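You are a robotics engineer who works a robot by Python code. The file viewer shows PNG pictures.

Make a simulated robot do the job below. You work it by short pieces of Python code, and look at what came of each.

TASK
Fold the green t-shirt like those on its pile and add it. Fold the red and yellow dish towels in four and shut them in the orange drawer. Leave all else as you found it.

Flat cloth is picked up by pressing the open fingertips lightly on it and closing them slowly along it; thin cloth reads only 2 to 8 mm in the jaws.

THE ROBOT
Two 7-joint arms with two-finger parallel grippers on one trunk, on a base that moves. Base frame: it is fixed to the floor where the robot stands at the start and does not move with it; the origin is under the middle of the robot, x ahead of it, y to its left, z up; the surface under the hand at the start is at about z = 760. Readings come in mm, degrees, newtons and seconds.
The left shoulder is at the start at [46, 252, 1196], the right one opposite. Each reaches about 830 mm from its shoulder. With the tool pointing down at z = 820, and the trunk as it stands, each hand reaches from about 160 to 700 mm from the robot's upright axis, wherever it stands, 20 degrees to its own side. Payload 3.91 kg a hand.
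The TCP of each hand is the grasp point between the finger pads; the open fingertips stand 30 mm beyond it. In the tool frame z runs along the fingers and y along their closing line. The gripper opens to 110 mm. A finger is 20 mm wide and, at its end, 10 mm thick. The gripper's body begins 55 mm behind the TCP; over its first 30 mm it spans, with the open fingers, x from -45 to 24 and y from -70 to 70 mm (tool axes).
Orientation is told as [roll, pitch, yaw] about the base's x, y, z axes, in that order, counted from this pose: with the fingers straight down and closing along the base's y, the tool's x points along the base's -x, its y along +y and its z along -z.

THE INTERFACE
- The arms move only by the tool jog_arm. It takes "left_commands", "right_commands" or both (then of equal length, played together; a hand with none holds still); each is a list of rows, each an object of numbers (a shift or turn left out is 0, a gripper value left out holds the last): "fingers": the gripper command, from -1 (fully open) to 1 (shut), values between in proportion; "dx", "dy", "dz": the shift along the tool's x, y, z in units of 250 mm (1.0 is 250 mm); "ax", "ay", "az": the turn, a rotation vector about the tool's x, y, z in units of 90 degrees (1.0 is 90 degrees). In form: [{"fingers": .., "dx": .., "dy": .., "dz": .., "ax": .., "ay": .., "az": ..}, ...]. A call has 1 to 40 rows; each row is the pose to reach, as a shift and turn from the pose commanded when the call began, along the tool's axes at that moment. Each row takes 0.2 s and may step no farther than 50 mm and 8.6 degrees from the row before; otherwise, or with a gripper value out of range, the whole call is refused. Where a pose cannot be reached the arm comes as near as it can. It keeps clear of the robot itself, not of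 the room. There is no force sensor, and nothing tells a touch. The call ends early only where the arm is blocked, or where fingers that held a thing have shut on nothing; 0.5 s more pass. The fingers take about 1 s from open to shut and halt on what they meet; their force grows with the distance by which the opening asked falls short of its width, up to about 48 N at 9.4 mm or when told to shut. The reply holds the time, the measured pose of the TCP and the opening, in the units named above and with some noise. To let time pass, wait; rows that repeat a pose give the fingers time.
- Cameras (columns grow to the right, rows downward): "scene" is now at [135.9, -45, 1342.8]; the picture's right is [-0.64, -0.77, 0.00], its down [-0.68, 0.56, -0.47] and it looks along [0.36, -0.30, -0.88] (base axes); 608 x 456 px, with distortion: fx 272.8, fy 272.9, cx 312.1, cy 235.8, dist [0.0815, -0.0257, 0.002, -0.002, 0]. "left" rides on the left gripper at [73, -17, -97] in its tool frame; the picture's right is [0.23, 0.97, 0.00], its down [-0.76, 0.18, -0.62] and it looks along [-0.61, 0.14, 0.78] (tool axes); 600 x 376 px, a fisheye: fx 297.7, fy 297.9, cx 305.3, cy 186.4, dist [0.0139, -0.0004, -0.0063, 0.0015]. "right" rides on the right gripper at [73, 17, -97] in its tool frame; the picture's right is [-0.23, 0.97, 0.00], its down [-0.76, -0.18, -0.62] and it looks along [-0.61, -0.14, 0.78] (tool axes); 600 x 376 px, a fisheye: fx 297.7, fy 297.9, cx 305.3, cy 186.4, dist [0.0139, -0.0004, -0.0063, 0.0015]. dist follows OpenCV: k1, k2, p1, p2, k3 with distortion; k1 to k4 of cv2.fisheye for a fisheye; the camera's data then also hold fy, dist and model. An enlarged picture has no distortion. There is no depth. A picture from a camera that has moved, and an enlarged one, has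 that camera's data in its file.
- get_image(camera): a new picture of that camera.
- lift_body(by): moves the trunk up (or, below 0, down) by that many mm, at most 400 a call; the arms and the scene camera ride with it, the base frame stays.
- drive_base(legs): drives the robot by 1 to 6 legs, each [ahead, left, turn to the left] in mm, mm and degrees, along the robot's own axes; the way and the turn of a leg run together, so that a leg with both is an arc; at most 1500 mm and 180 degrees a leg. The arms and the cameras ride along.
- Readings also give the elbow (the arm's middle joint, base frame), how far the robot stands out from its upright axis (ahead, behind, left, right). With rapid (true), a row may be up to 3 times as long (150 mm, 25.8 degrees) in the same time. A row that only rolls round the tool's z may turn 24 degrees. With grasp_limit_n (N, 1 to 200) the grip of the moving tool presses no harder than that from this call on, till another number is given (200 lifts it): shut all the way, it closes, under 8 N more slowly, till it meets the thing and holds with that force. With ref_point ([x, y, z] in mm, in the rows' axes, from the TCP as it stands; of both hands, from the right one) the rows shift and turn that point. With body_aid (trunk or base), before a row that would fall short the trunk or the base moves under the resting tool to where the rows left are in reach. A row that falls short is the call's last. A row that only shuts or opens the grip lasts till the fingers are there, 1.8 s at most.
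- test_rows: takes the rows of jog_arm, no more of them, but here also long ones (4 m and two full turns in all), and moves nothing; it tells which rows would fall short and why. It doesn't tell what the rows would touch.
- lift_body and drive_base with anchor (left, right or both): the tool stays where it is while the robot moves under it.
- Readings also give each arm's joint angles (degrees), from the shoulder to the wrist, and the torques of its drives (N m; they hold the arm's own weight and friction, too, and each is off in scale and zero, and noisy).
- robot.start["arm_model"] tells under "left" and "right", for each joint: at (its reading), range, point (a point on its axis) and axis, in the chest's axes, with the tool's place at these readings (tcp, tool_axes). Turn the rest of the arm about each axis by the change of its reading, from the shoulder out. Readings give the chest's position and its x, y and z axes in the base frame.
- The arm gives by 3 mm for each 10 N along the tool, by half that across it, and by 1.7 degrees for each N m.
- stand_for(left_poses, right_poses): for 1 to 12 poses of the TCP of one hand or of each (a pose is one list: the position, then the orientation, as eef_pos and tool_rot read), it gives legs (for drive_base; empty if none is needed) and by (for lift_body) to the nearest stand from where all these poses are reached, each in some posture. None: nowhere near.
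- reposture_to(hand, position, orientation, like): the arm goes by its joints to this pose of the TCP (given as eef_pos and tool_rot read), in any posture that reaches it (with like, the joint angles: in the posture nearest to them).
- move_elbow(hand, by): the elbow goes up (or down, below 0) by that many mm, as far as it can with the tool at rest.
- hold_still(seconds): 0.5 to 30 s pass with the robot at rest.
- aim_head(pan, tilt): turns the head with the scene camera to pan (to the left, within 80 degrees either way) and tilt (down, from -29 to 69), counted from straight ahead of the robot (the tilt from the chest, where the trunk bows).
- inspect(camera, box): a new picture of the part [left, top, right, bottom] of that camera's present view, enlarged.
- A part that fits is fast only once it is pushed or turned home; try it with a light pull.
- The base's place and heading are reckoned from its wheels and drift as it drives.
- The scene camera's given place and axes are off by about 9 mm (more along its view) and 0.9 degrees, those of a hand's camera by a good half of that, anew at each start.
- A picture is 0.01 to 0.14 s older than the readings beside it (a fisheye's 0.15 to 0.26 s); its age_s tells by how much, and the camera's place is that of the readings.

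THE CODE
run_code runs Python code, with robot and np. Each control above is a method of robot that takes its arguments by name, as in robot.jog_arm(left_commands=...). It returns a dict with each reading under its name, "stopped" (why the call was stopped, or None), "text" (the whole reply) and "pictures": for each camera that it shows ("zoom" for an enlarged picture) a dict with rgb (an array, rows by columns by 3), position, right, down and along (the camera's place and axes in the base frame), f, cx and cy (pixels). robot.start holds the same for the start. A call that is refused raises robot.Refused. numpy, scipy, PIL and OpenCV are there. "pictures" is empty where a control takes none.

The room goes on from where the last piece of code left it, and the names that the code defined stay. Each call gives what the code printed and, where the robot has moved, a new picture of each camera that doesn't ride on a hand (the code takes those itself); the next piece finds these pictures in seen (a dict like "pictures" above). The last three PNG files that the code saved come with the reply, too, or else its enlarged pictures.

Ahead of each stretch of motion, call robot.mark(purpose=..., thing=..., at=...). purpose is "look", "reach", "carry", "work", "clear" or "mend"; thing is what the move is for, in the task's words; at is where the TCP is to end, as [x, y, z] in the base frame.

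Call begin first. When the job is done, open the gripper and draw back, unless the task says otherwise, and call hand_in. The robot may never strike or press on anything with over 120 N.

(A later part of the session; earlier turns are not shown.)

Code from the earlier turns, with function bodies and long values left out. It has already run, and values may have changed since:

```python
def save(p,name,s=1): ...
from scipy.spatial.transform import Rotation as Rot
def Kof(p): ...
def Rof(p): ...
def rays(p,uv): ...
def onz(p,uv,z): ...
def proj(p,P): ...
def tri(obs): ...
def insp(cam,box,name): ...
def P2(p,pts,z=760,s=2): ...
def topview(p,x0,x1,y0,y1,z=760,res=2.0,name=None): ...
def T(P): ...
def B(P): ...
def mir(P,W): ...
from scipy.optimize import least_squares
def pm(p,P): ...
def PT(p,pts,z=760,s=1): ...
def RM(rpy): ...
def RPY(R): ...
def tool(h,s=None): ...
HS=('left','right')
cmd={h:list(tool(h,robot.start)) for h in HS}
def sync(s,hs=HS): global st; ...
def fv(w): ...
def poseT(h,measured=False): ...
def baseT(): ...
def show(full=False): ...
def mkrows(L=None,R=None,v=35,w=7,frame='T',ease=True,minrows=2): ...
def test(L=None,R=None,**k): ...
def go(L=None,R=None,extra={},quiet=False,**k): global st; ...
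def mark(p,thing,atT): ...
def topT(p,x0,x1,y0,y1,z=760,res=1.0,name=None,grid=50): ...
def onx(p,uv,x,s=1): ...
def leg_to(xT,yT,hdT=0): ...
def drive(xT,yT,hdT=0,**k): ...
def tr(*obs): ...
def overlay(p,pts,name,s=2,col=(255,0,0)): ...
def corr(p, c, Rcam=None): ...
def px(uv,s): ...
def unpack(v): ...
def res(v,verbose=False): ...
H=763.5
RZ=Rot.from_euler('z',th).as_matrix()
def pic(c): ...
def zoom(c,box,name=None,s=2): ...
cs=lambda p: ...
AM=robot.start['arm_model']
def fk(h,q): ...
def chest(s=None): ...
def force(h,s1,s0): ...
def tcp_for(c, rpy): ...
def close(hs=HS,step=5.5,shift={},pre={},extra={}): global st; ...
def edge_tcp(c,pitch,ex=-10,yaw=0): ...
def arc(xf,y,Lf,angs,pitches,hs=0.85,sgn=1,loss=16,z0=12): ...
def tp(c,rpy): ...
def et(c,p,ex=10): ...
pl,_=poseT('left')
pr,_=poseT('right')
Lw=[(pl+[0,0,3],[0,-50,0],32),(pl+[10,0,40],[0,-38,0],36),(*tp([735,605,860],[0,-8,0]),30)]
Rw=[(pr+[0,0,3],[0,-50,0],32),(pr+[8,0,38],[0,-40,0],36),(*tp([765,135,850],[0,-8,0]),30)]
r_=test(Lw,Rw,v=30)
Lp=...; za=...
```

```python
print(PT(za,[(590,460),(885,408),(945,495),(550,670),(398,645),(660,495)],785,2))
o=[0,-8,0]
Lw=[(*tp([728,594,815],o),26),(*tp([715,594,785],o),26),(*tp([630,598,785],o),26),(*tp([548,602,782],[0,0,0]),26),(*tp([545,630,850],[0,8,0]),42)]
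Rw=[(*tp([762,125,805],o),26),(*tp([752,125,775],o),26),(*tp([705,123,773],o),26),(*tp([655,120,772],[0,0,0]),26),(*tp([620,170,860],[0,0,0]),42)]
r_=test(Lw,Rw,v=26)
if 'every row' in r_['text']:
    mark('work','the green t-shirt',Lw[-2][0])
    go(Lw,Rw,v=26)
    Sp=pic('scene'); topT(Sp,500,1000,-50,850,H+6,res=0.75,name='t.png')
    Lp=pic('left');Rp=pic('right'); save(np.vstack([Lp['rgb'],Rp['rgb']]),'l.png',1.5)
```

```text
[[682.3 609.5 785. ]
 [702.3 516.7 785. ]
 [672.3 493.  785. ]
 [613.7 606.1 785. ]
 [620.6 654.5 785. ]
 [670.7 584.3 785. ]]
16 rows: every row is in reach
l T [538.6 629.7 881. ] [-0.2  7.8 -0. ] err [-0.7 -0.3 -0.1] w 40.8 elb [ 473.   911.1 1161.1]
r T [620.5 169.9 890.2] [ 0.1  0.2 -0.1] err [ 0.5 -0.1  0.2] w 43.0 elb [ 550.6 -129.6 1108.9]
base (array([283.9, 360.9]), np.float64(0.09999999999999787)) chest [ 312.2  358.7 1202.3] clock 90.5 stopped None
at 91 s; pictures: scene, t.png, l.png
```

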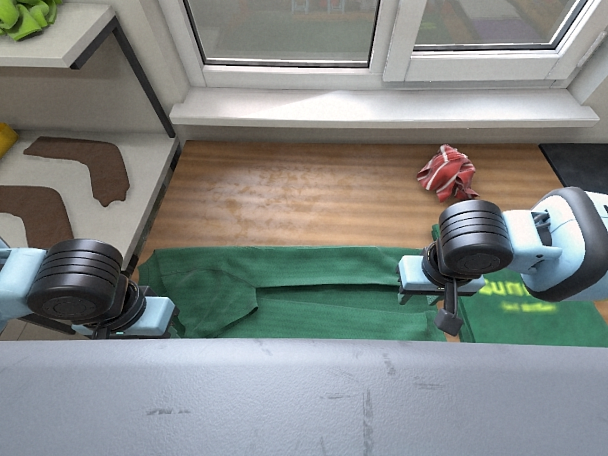

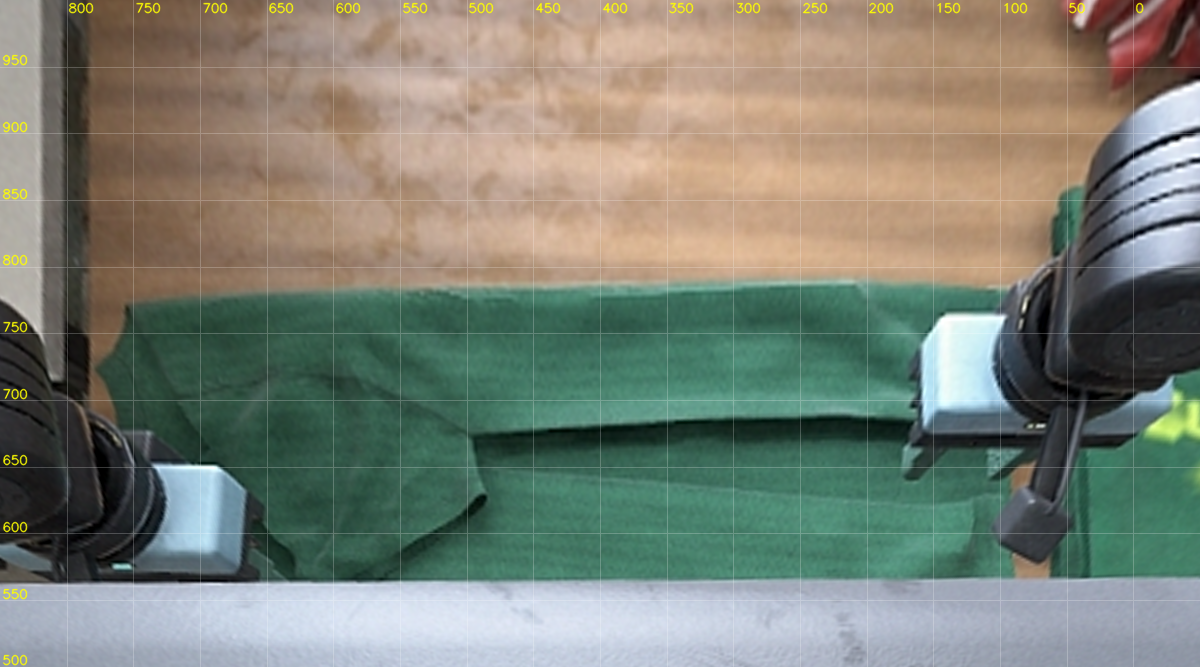

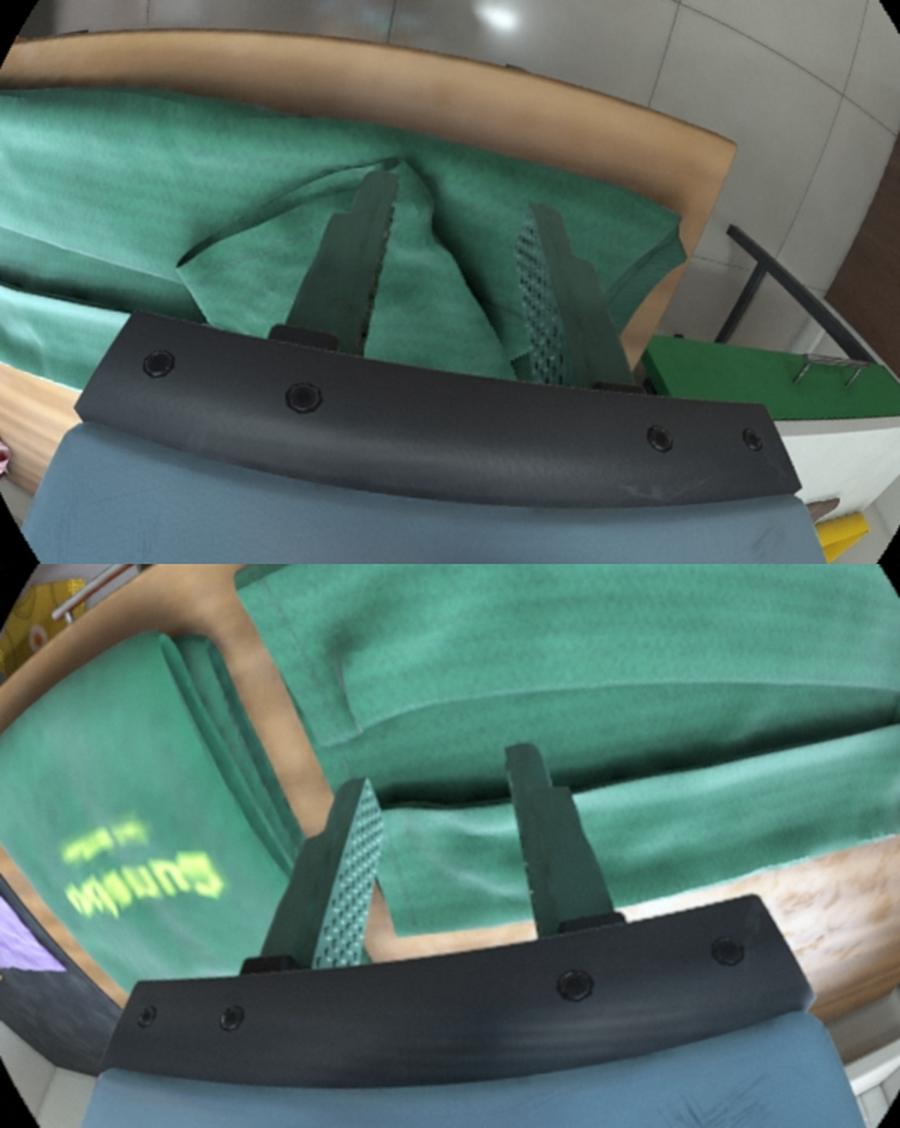

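```python
print('near edge',PT(Lp,[(20,92),(150,92),(300,113),(450,143),(570,178),(681,215),(686,258)],H+4,1.5))
print('table edge',PT(Lp,[(150,30),(450,52),(737,143)],H,1.5))
topT(Lp,470,800,380,820,H+6,res=0.5,name='l.png')
def ik(h,p,R,q0,cp,cR,iters=60):
    q=np.array(q0,float); lo,hi=np.array(AM[h]['range']).T
    pt_=cR.T@(p-cp); Rt=cR.T@R
    def f(x):
        a_,b_,_,_=fk(h,x); return np.r_[a_-pt_,np.degrees(Rot.from_matrix(b_@Rt.T).as_rotvec())*3,(x-q)*0.01]
    s=least_squares(f,np.clip(q,lo+1,hi-1),bounds=(lo+.5,hi-.5),max_nfev=iters)
    return s.x,np.linalg.norm(s.fun[:6])
def chest_at(x,y,hd,dz=0):
    Rb=Rot.from_euler('z',hd,degrees=True).as_matrix()
    return np.array([x,y,0])+Rb@[28,0,1202+dz],Rb@np.array([[0.939,0,0.344],[0,1,0],[-0.344,0,0.939]])
def rel(h,wp,stand):
    # wrist in the robot's own axes, and its distance from the shoulder
    x,y,hd=stand[:3]; Rb=Rot.from_euler('z',hd,degrees=True).as_matrix()
    R=np.array(wp[1]) if np.shape(wp[1])==(3,3) else RM(wp[1])
    w=Rb.T@(np.array(wp[0])-R[:,2]*190-[x,y,0]); sh=np.array([46,252 if h=='left' else -252,1196+(stand[3] if len(stand)>3 else 0)])
    return w,round(float(np.linalg.norm(w-sh)))
for stand in ((230,850,-40),(200,750,-30),(250,900,-50)):
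    print(stand,rel('left',tp([757,742,768],[0,-30,-90]),stand),rel('right',tp([557,742,768],[0,-30,-90]),stand))
for stand in ((230,330,-40),(230,280,-30),(250,380,-50)):
    print(stand,rel('left',tp([765,130,780],[0,45,-90]),stand),rel('right',tp([550,130,780],[0,45,-90]),stand))
```

```text
near edge [[528.2 341.  767.5]
 [526.9 459.9 767.5]
 [530.2 550.9 767.5]
 [532.2 627.6 767.5]
 [535.8 692.5 767.5]
 [539.1 765.8 767.5]
 [564.4 782.6 767.5]]
table edge [[492.8 454.7 763.5]
 [488.3 618.  763.5]
 [487.7 787.  763.5]]
(230, 850, -40) (array([408. , 333.6, 963.5]), 438) (array([254.8, 205.1, 963.5]), 554)
(200, 750, -30) (array([435.7, 359.3, 963.5]), 466) (array([262.5, 259.3, 963.5]), 602)
(250, 900, -50) (array([369.3, 352. , 963.5]), 411) (array([240.7, 198.8, 963.5]), 543)
(230, 330, -40) (array([633.8,  76.9, 942.6]), 664) (array([469.1, -61.3, 942.6]), 529)
(230, 280, -30) (array([612.6,   9. , 942.6]), 667) (array([426.4, -98.5, 942.6]), 482)
(250, 380, -50) (array([636.3, 138.4, 942.6]), 652) (array([498.1, -26.3, 942.6]), 565)
at 91 s; pictures: l.png
```

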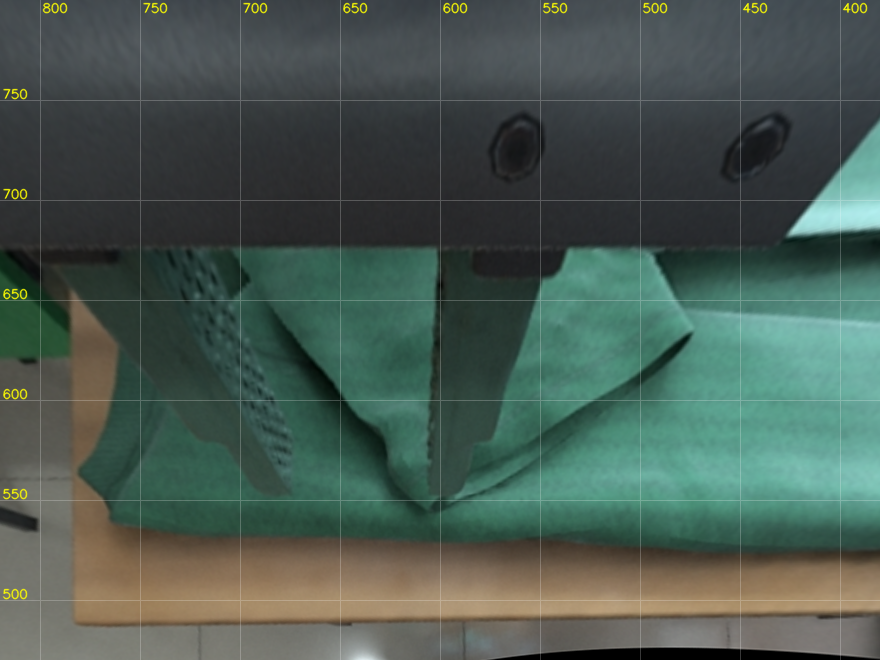

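```python
topT(Lp,-100,800,-100,1200,0,res=1.5,name='l.png',grid=100)
zq=zoom('left',(100,0,400,60),'z.png',1.5)
print(PT(Lp,[(85,33),(520,66),(300,0),(450,0),(150,0)],0,1.5))
```

```text
[[ 534.  -322.1   -0. ]
 [ 506.8  782.6    0. ]
 [ 449.2  290.2    0. ]
 [ 401.5  605.8    0. ]
 [ 457.9 -103.3    0. ]]
at 91 s; pictures: l.png, z.png
```

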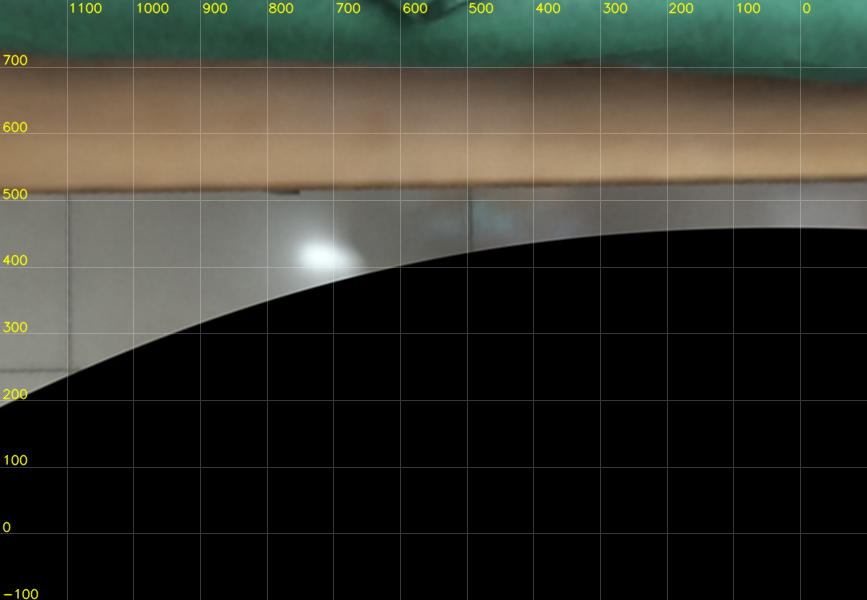

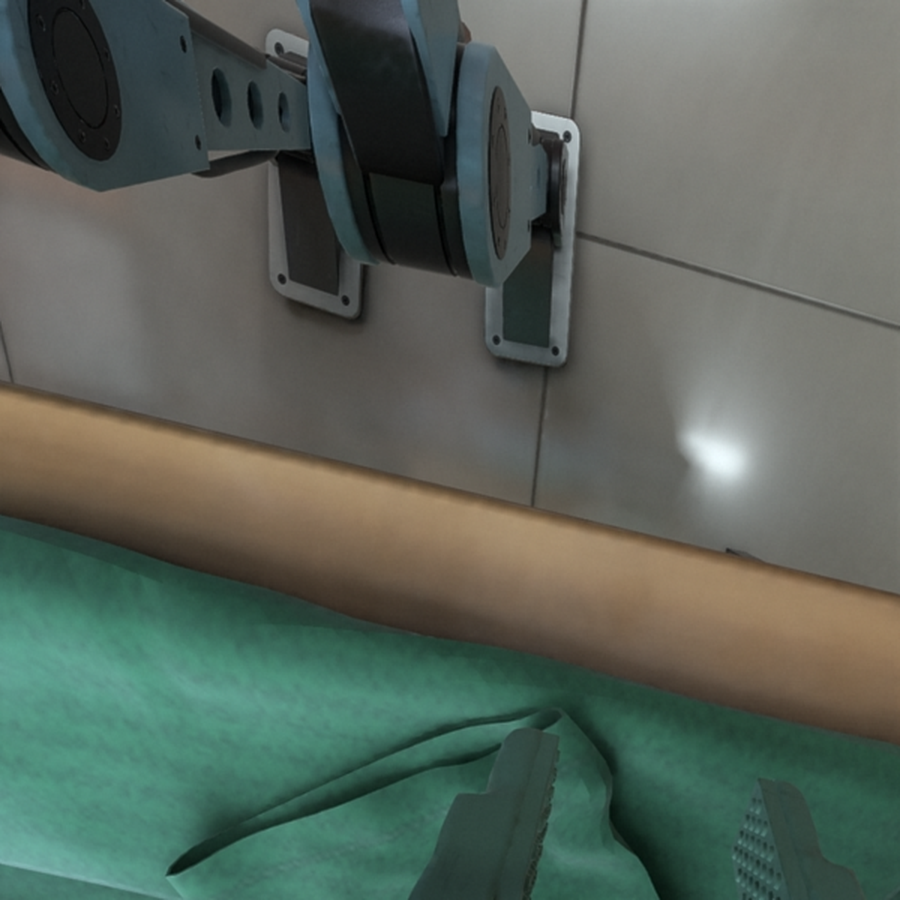

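```python
print('feet',PT(zq,[(270,290),(358,320),(487,355),(566,366),(575,115),(268,30)],15,1.5))
for z_ in (450,520,590): print('knees',z_,PT(zq,[(100,190),(500,287),(350,262)],z_,1.5).ravel())
def as_from(wps,stand):
    # poses as they lie to a robot at that stand, put round the robot as it stands now
    x,y,hd=stand[:3]; b,h0=baseT(); Rd=Rot.from_euler('z',h0-hd,degrees=True).as_matrix(); out=[]
    for w in wps:
        R=np.array(w[1]) if np.shape(w[1])==(3,3) else RM(w[1])
        out.append((Rd@(np.array(w[0])-[x,y,0])+[b[0],b[1],0],Rd@R,*w[2:]))
    return out
gL=tp([753,748,768],[0,-40,-90]); gR=tp([558,752,766],[0,-40,-90])
up=lambda w,dz,dx=0,dy=0:(np.array(w[0])+[dx,dy,dz],*w[1:])
for stand in ((270,950,-50),(250,930,-40),(300,1000,-60),(230,850,-35),(300,1100,-60)):
    print(stand,rel('left',gL,stand),rel('right',gR,stand))
    test(as_from([up(gL,110),gL],stand),as_from([up(gR,110),gR],stand))
```

```text
feet [[378.9 193.9  15. ]
 [383.2 286.7  15. ]
 [381.8 429.1  15. ]
 [371.5 518.4  15. ]
 [173.9 496.   15. ]
 [186.  204.   15. ]]
knees 450 [401.8 292.3 450.  392.3 516.6 450.  401.1 429.  450. ]
knees 520 [412.2 334.4 520.  403.9 529.4 520.  411.6 453.2 520. ]
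knees 590 [422.6 376.5 590.  415.6 542.2 590.  422.1 477.4 590. ]
(270, 950, -50) (array([362.7, 326.1, 943. ]), 412) (array([234.3, 179.3, 941. ]), 535)
14 rows: right hand would fall short: row 10, 11, 12, 13, 14 (row 10: the arm would meet the robot's body; short by 4.0 mm and 6.0 degrees; no clear posture reaches the last pose from here; it does with the base 71.0 mm ahead and 71.0 to the left; it does with the tool turned by [13.0, 7.0, 0.0] degrees about the base axes; with body_aid the robot looks for a place from which the rows are in reach)
(250, 930, -40) (array([416.3, 286.4, 943. ]), 450) (array([264.4, 164.1, 941. ]), 535)
15 rows: every row is in reach
(300, 1000, -60) (array([328.9, 333.2, 943. ]), 388) (array([227.9, 166.3, 941. ]), 523)
15 rows: right hand would fall short: row 11, 12 (row 11: the arm would meet the robot's body; short by 3.0 mm and 3.0 degrees; no clear posture reaches the last pose from here; it does with the base 71.0 mm ahead and 71.0 to the left; it does with the tool turned by [12.0, 9.0, 0.0] degrees about the base axes; with body_aid the robot looks for a place from which the rows are in reach)
(230, 850, -35) (array([410.2, 326. , 943. ]), 450) (array([248.2, 217.4, 941. ]), 571)
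15 rows: right hand would fall short: row 9, 10, 11, 12, 13, 14, 15 (row 9: the arm would meet the robot's body; short by 9.0 mm and 3.0 degrees; no clear posture reaches the last pose from here; it does with the base 0.0 mm ahead and 100.0 to the left; it does with the tool turned by [29.0, 6.0, 0.0] degrees about the base axes; with body_aid the robot looks for a place from which the rows are in reach)
(300, 1100, -60) (array([415.5, 283.2, 943. ]), 449) (array([314.5, 116.3, 941. ]), 522)
13 rows: every row is in reach
at 91 s; pictures: scene
```

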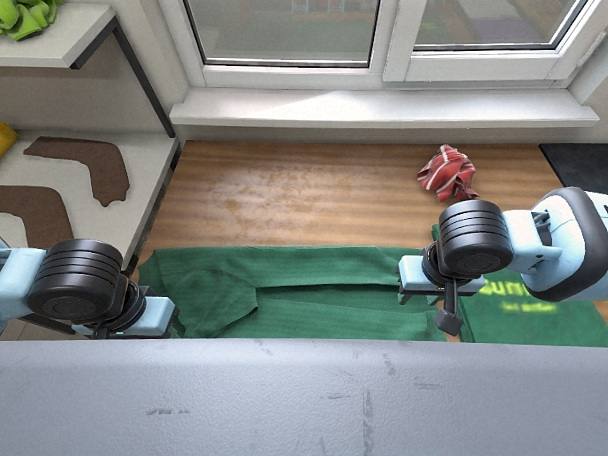

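```python
stand=(245,950,-42)
Lw=as_from([(*up(gL,100),44)],stand); Rw=as_from([(*up(gR,100),44)],stand)
print(Lw[0][0],Rw[0][0])
r_=test(Lw+as_from([gL],stand),Rw+as_from([gR],stand),v=45)
if 'every row' in r_['text']:
    mark('reach','the green t-shirt',gL[0])
    go(Lw,Rw,v=45); drive(*stand); robot.aim_head(pan=10,tilt=58)
    Sp=pic('scene'); topT(Sp,450,900,-50,850,H+6,res=0.75,name='t.png')
    Lp=pic('left');Rp=pic('right'); save(np.vstack([Lp['rgb'],Rp['rgb']]),'l.png',1.5)
```

```text
[788.5 560.2 897.4] [641.1 432.5 895.4]
14 rows: every row is in reach
l T [788.8 559.4 898.1] [  0.3 -39.9 -48.3] err [ 0.3 -0.8  0.7] w 43.8 elb [ 529.9  876.4 1156.9]
r T [641.1 432.5 895.2] [ -0.2 -40.2 -47.6] err [ 0.   0.1 -0.2] w 43.0 elb [ 633.   238.7 1131.9]
base (array([283.9, 360.9]), np.float64(0.09999999999999787)) chest [ 312.5  358.6 1201.7] clock 93.4 stopped None
l T [756.  758.8 898.2] [  0.3 -39.9 -90.3] err [0. 0. 0.] w 43.8 elb [ 775.7 1166.7 1157.1]
r T [560.6 762.9 895.3] [ -0.2 -40.2 -89.7] err [0. 0. 0.] w 43.0 elb [ 424.1  624.  1131.8]
base (array([251.7, 945.5]), np.float64(-42.099999999999994)) chest [ 267.3  929.  1201.5] clock 98.6 stopped None
at 100 s; pictures: scene, t.png, l.png
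```

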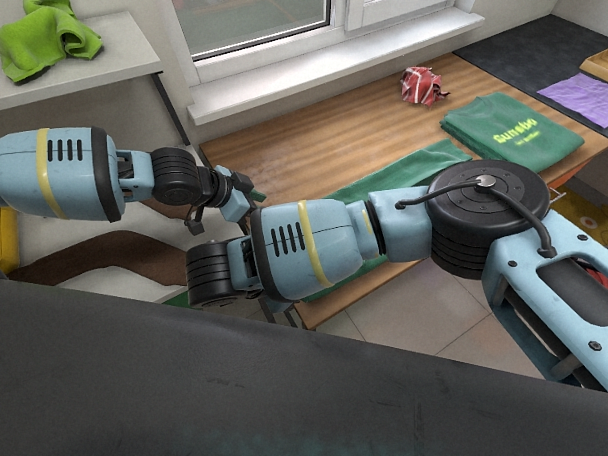

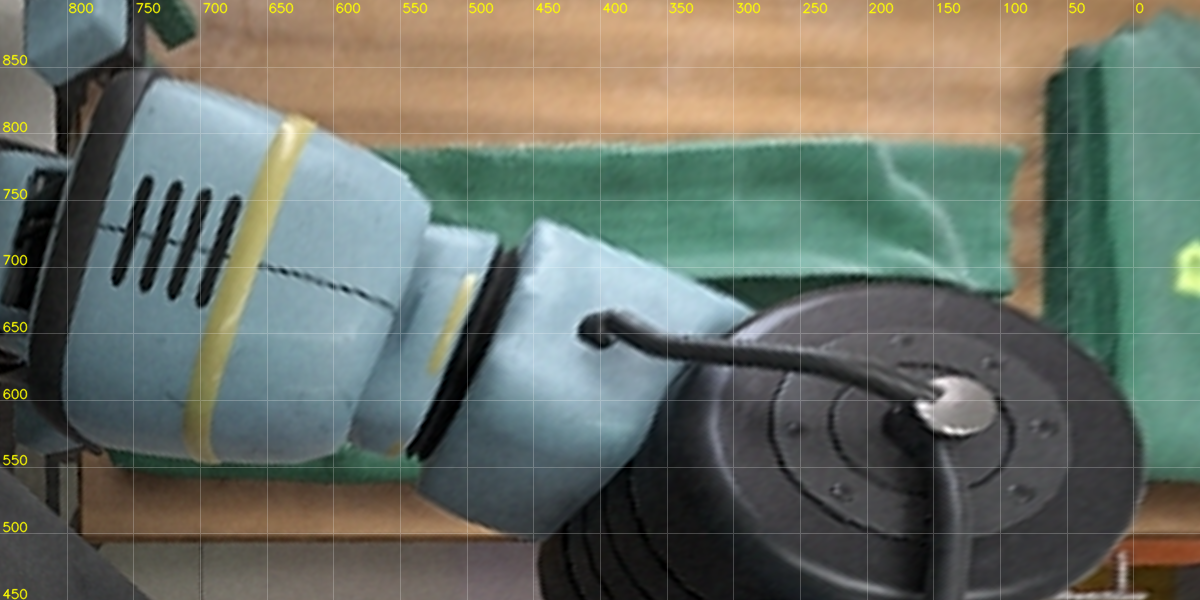

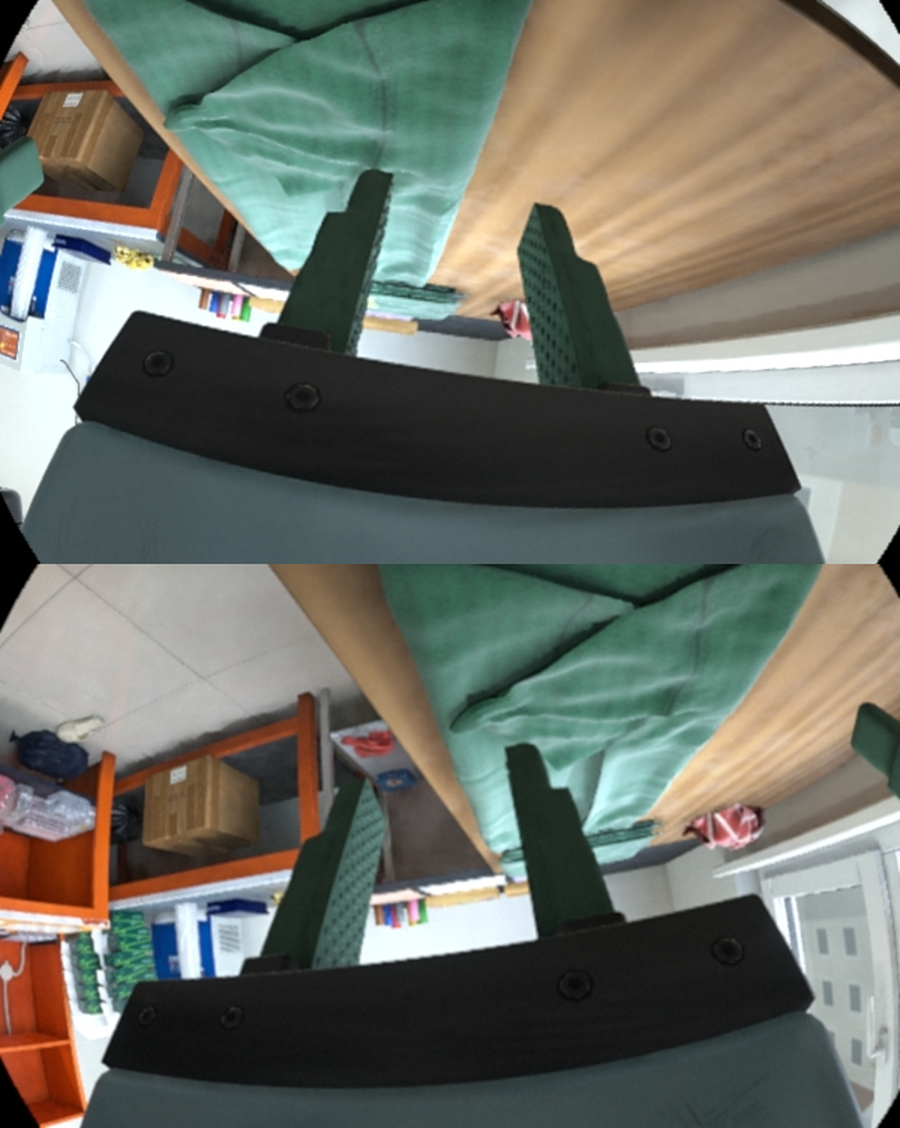

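```python
ZY=zoom('left',(55,145,135,200),'y.png',1.3)
zl=zoom('left',(170,0,450,40));zr=zoom('right',(170,0,450,40))
save(np.hstack([zl['rgb'],zr['rgb']]),'z.png',1)
a1=topT(zl,660,830,660,830,H+4,res=0.3,grid=20);a2=topT(zr,470,640,660,830,H+4,res=0.3,grid=20); save(np.hstack([a1,a2]),'t.png')
```

```text
at 100 s; pictures: y.png, z.png, t.png
```

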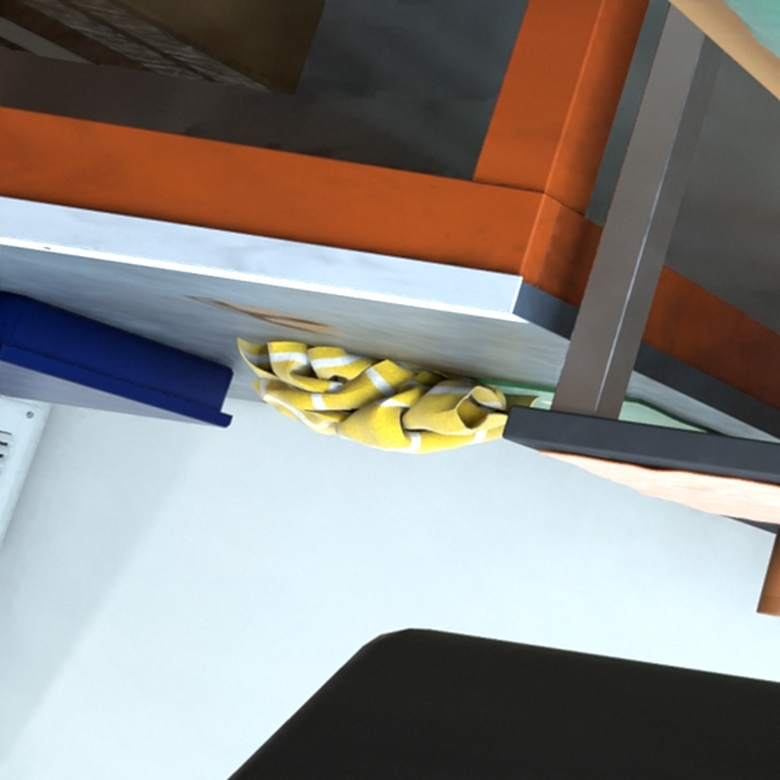

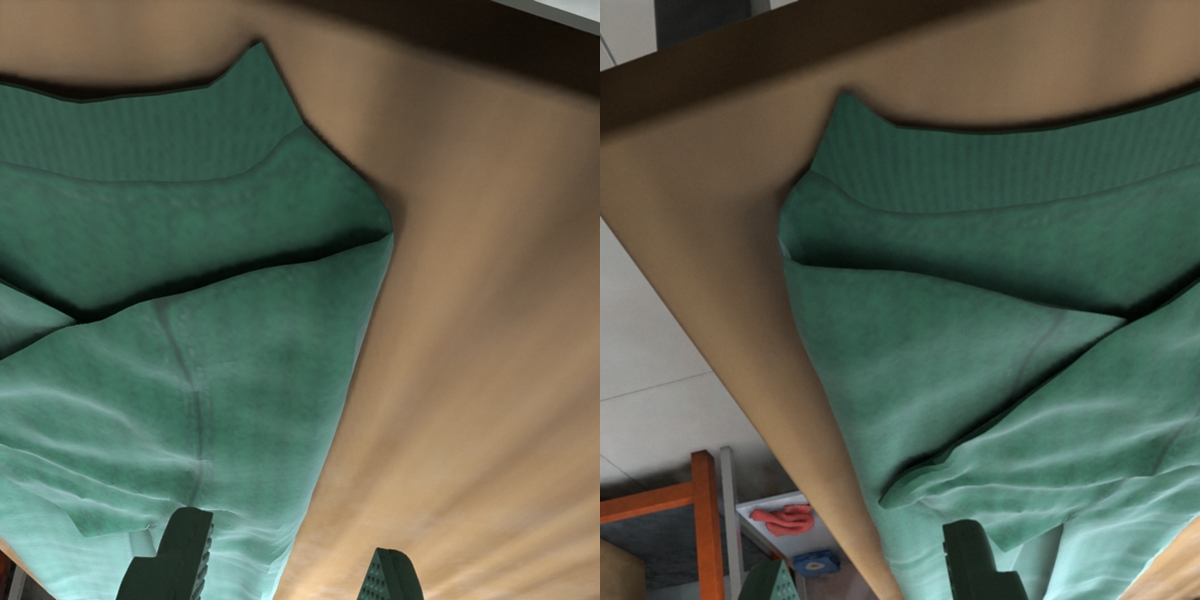

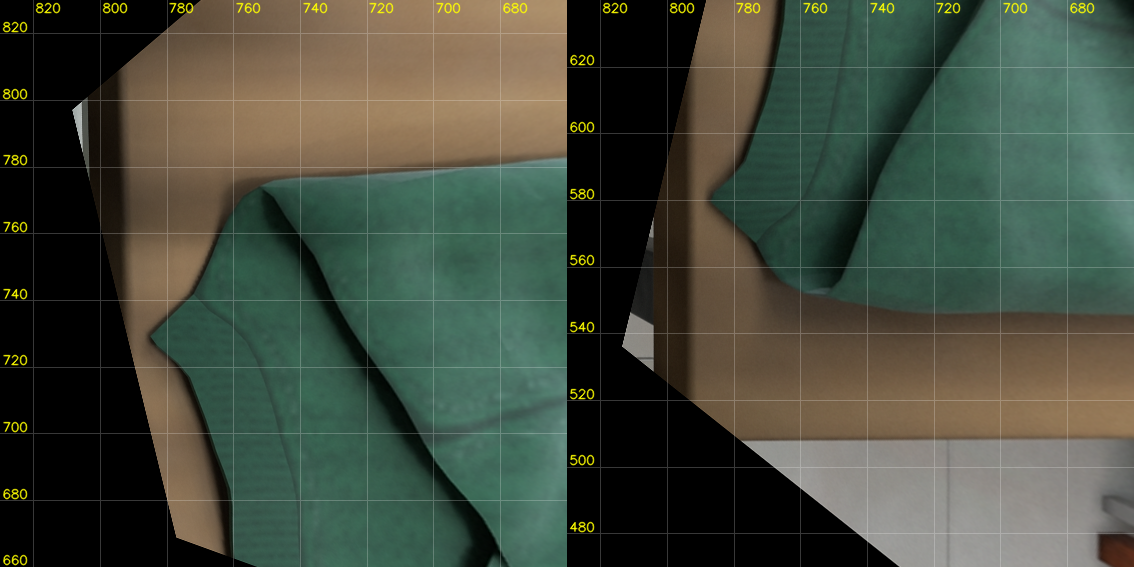

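```python
oF=[0,-40,-90]
gL=tp([748,743,767],oF); gR=tp([576,748,765],oF)
r_=test([up(gL,14),gL],[up(gR,14),gR])
if 'every row' in r_['text']:
    mark('reach','the green t-shirt',gL[0])
    s0=go([(*up(gL,14),42)],[(*up(gR,14),42)],v=30)
    zl=zoom('left',(150,10,470,260));zr=zoom('right',(150,10,470,260)); save(np.hstack([zl['rgb'],zr['rgb']]),'z.png',1)
    s1=go([gL],[gR],v=6,ease=False)
    for h in HS: print(h,force(h,s1,s0))
    zl=zoom('left',(150,10,470,260));zr=zoom('right',(150,10,470,260)); save(np.hstack([zl['rgb'],zr['rgb']]),'z2.png',1)
```

```text
5 rows: every row is in reach
l T [747.3 754.4 809.7] [  0.  -40.  -90.1] err [-0.7 -0.2 -0.7] w 40.8 elb [ 770.3 1143.8 1107. ]
r T [576.2 759.5 808.5] [ -0.  -39.9 -89.8] err [ 0.2 -0.1  0.1] w 43.0 elb [ 402.4  644.1 1049. ]
base (array([251.7, 945.5]), np.float64(-42.099999999999994)) chest [ 267.6  928.7 1201. ] clock 101.3 stopped None
l T [747.9 754.5 796.6] [  0.1 -40.1 -90.1] err [-0.1 -0.2  0.2] w 40.8 elb [ 768.3 1140.9 1100. ]
r T [576.  759.5 794.4] [ -0.  -39.9 -89.8] err [ 0.  -0.1 -0. ] w 42.1 elb [ 394.9  649.8 1033.1]
base (array([251.7, 945.5]), np.float64(-42.099999999999994)) chest [ 267.4  929.  1201.5] clock 102.8 stopped None
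left [ 0.1 -0.1  1.5]
right [ 1.  -1.2 -0.7]
at 103 s; pictures: scene, z.png, z2.png
```

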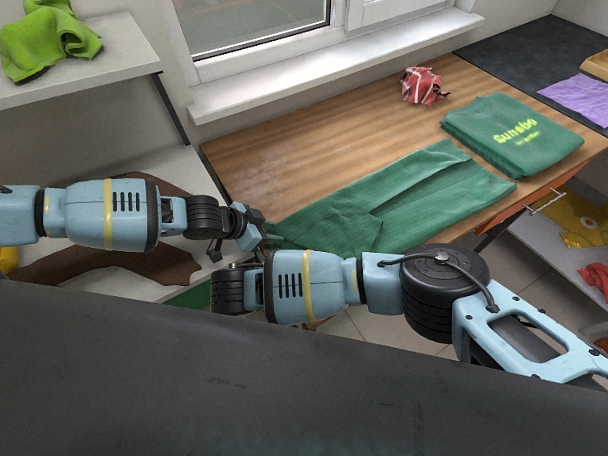

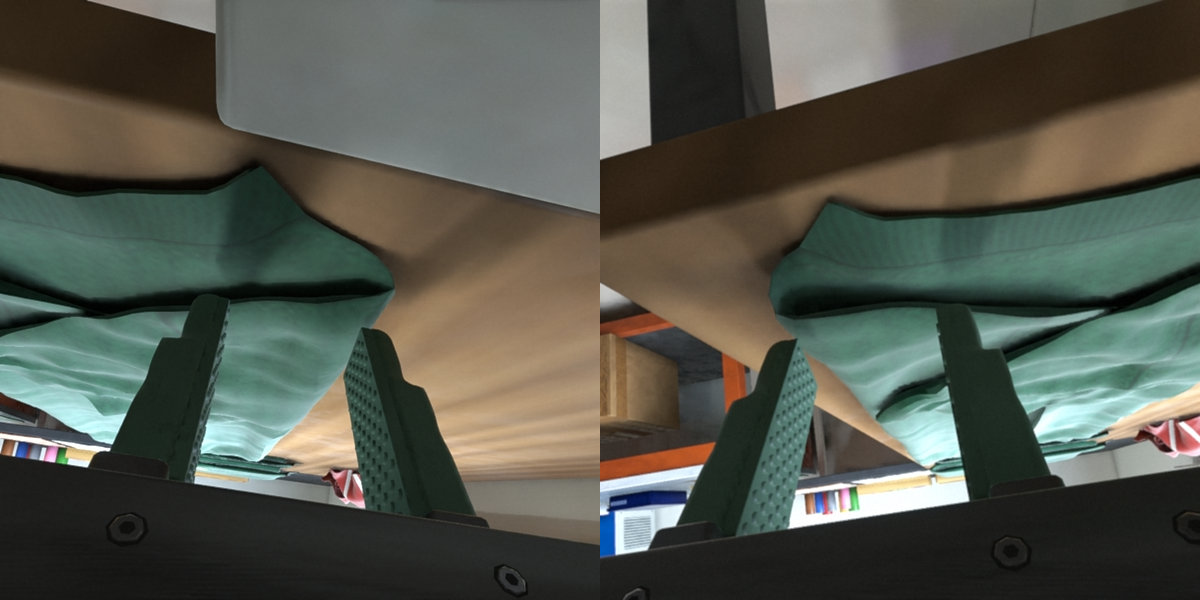

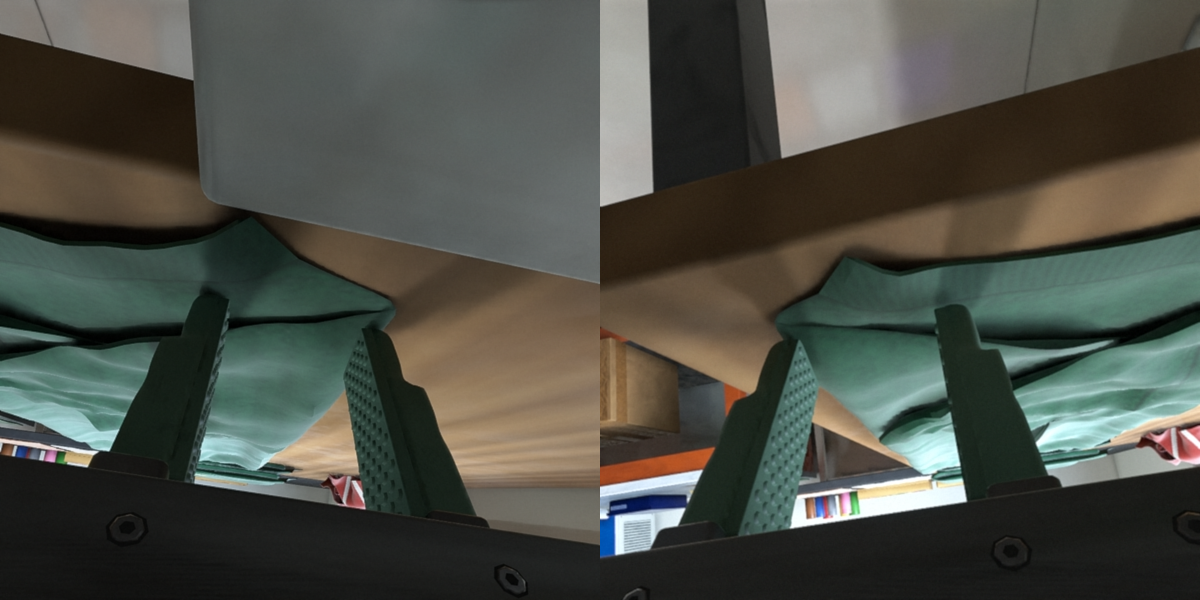

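```python
mark('work','the green t-shirt',up(gL,-2.5)[0])
s1=go([up(gL,-2.5)],[up(gR,-4.5)],v=6,ease=False)
F={h:force(h,s1,s0) for h in HS}; print(F)
zl=zoom('left',(150,10,470,260));zr=zoom('right',(150,10,470,260)); save(np.hstack([zl['rgb'],zr['rgb']]),'z2.png',1)
```

```text
l T [747.8 754.5 795.9] [  0.3 -40.3 -90.2] err [-0.2 -0.1  2. ] w 40.8 elb [ 768.3 1140.8 1099. ]
r T [576.  759.7 792.2] [ -0.2 -40.1 -89.7] err [0.  0.1 2.3] w 41.9 elb [ 391.7  651.6 1028. ]
base (array([251.8, 945.5]), np.float64(-42.099999999999994)) chest [ 266.9  929.3 1201.5] clock 103.8 stopped None
{'left': array([0. , 0.7, 6.6]), 'right': array([ 0.5, -2. ,  5.2])}
at 104 s; pictures: scene, z2.png
```

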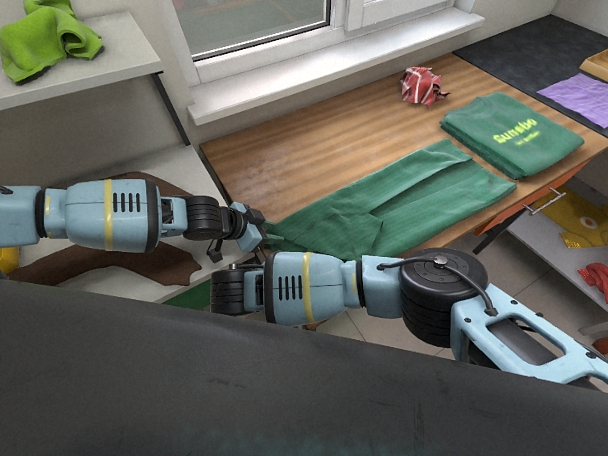

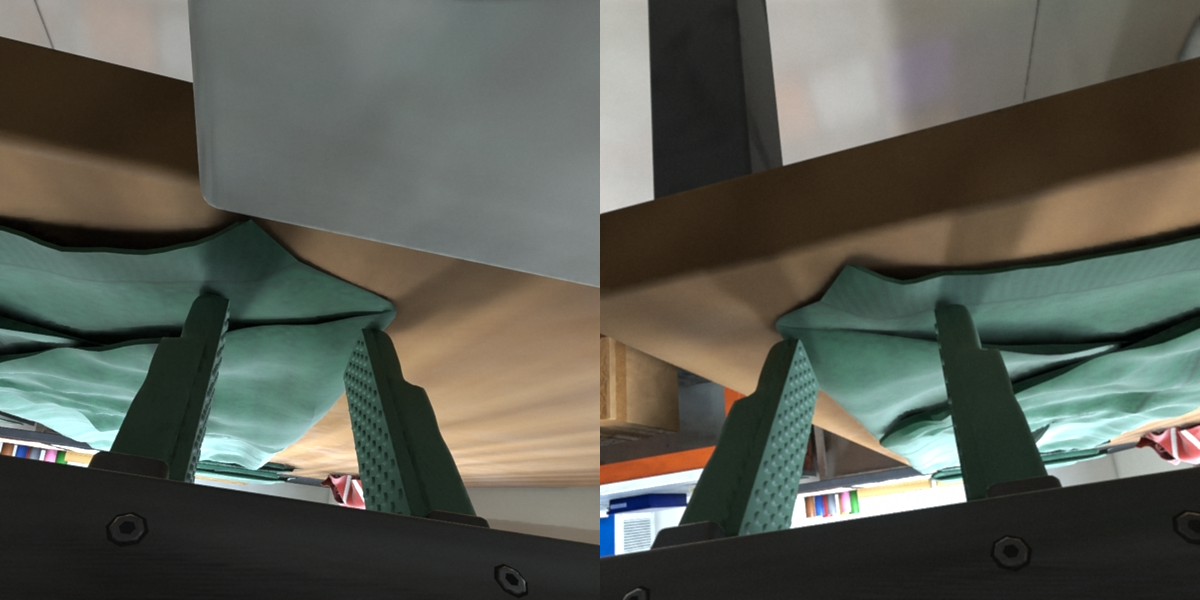

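```python
s2=close(step=7,shift={'left':[-8,0,0],'right':[8,0,0]})
def two(name='z.png',box=(150,10,470,260)):
    global zl,zr
    zl=zoom('left',box);zr=zoom('right',box); save(np.hstack([zl['rgb'],zr['rgb']]),name,1)
two()
```

```text
l T [741.4 754.4 796.3] [ -0.2 -40.3 -89.7] err [ 1.4 -0.3  2.4] w 3.5 elb [ 767.7 1142.7 1095.1]
r T [583.4 760.1 792.2] [ -0.2 -40.1 -89.9] err [-0.6  0.5  2.3] w 3.0 elb [373.8 663.8 997.2]
base (array([251.8, 945.5]), np.float64(-42.099999999999994)) chest [ 267.1  929.3 1201.2] clock 105.7 stopped None
at 106 s; pictures: scene, z.png
```

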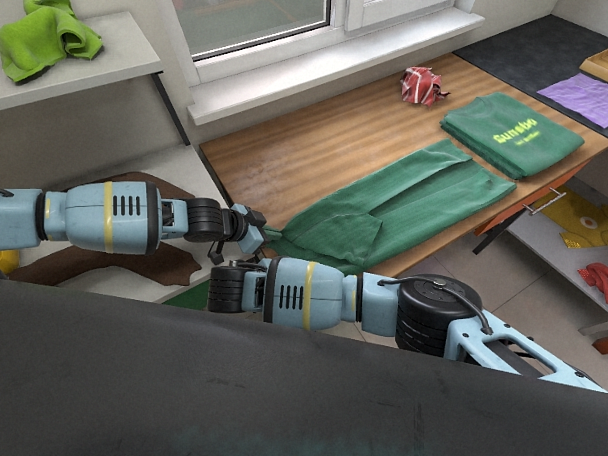

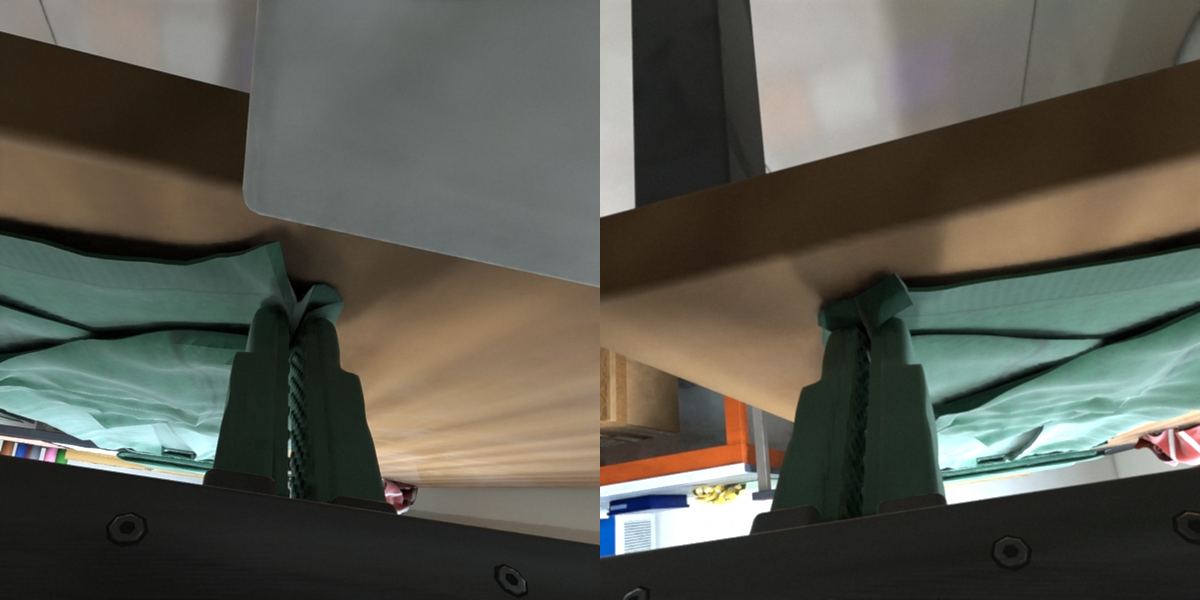

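```python
def ey(x,y,z,p): return (edge_tcp([x,y,z],p,-10,-90),[0,p,-90])
path=[(722,790,-38),(705,845,-28),(665,925,-10),(600,990,8)]
Lw=[ey(741,y,z,p) for y,z,p in path]; Rw=[ey(584,y+4,z-3,p) for y,z,p in path]
r_=test(Lw,Rw,v=32)
if 'every row' in r_['text']:
    mark('work','the green t-shirt',[741,110,810])
    go(Lw,Rw,v=32)
    two(); za=zoom('scene',(200,100,560,370),'a.png')
```

```text
11 rows: every row is in reach
l T [ 740.3  605.5 1020.8] [  0.2   8.  -90. ] err [-0.7 -0.2 -0.3] w 3.5 elb [ 699.   884.2 1231.3]
r T [ 584.2  610.1 1018.6] [  0.    7.8 -89.8] err [0.2 0.4 0.5] w 3.0 elb [ 308.4  464.9 1135.8]
base (array([251.8, 945.5]), np.float64(-42.099999999999994)) chest [ 267.6  929.3 1201.9] clock 108.4 stopped None
at 111 s; pictures: scene, z.png, a.png
```

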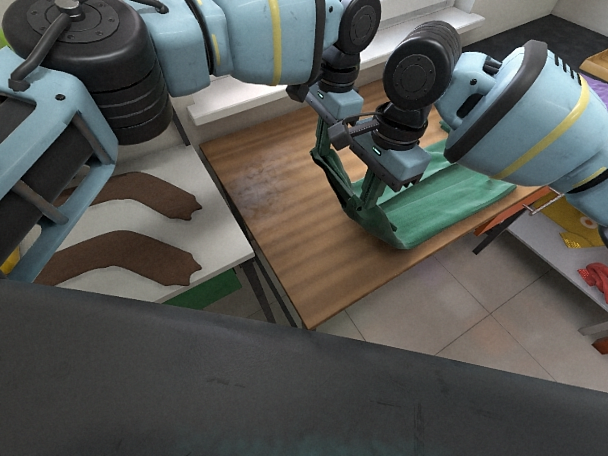

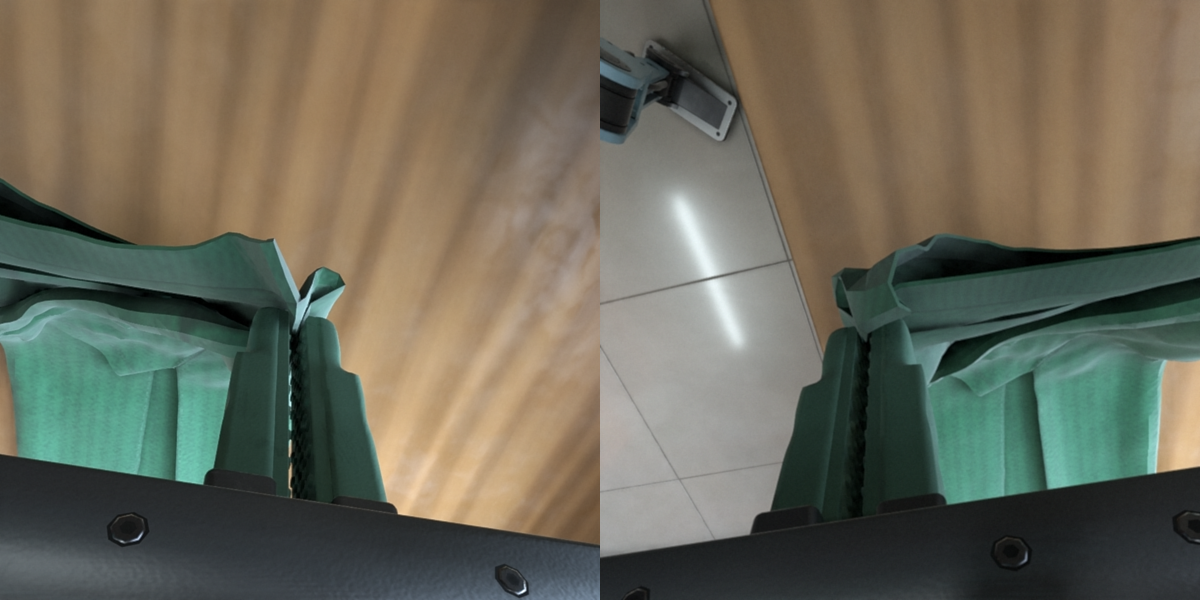

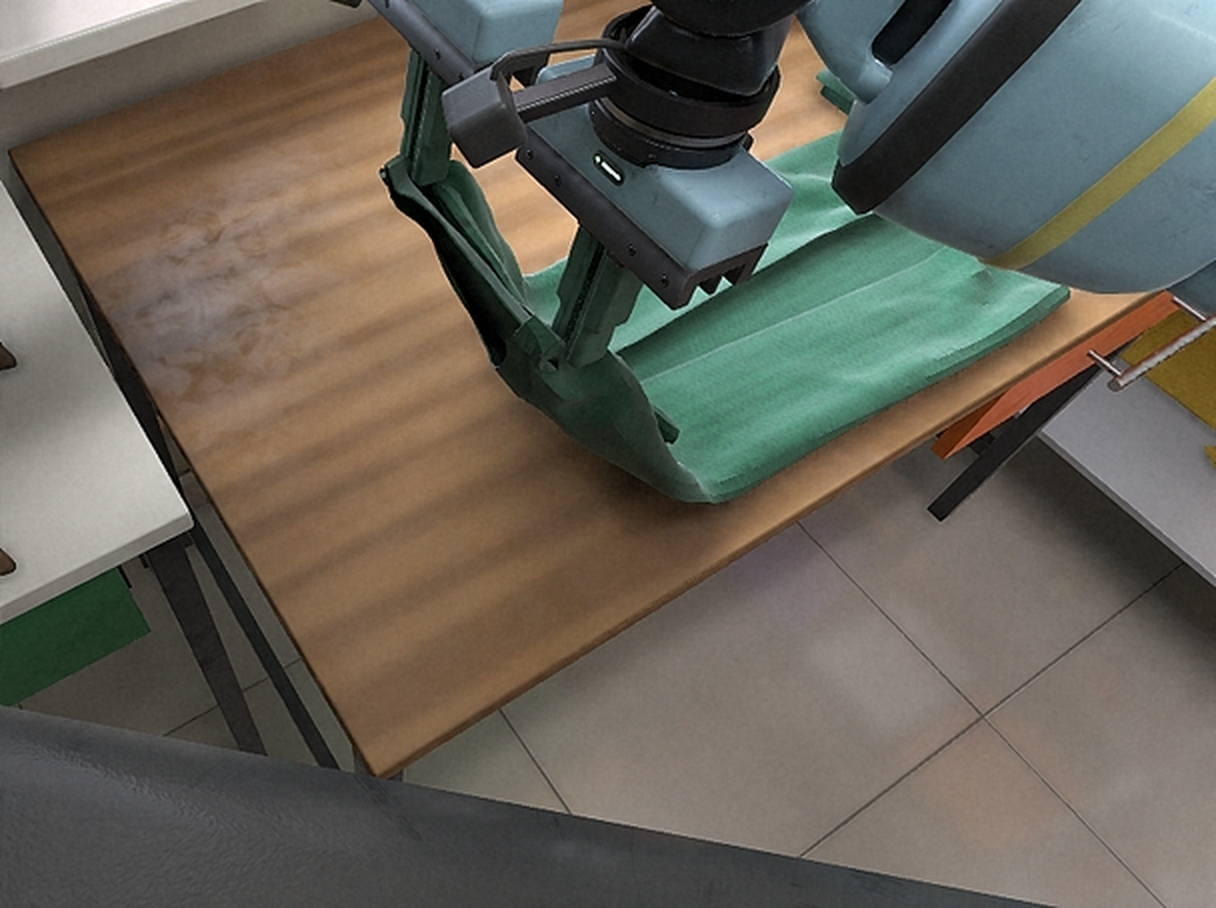

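```python
s=drive(251.8,612,-42.1)
stand=(240,195,-21)
cur={h:(poseT(h)[0],RZ.T@cmd[h][1]) for h in HS}
pathE=[(200,935,22),(150,860,36),(130,790,45)]
Lw=[cur['left']]+[ey(741,y,z,p) for y,z,p in pathE]; Rw=[cur['right']]+[ey(584,y+4,z-3,p) for y,z,p in pathE]
test(as_from(Lw,stand),as_from(Rw,stand),v=45)
two(); za=zoom('scene',(200,100,560,370),'a.png')
```

```text
l T [ 740.6  495.7 1020.6] [  0.2   8.  -90. ] err [0. 0. 0.] w 3.5 elb [ 699.1  774.8 1231. ]
r T [ 584.3  500.1 1017.8] [  0.    7.9 -89.9] err [0. 0. 0.] w 3.0 elb [ 308.7  355.7 1135. ]
base (array([248.4, 836.3]), np.float64(-42.099999999999994)) chest [ 267.4  819.7 1202. ] clock 121.1 stopped stopped in leg 1: the robot was blocked (the scanner: something stands in the base's way); the commanded pose is now the measured one
42 rows: right hand would fall short: row 7, 8, 9, 10, 11, 12, 13, 14, 15, 16, 17, 18, 19, 20, 21, 22, 23, 24, 25, 26, 27, 28 (row 7: the arm would meet the robot's body; short by 15.0 mm and 0.0 degrees; another posture of the arm reaches the last pose; with body_aid the robot looks for a place from which the rows are in reach)
at 121 s; pictures: scene, z.png, a.png
```

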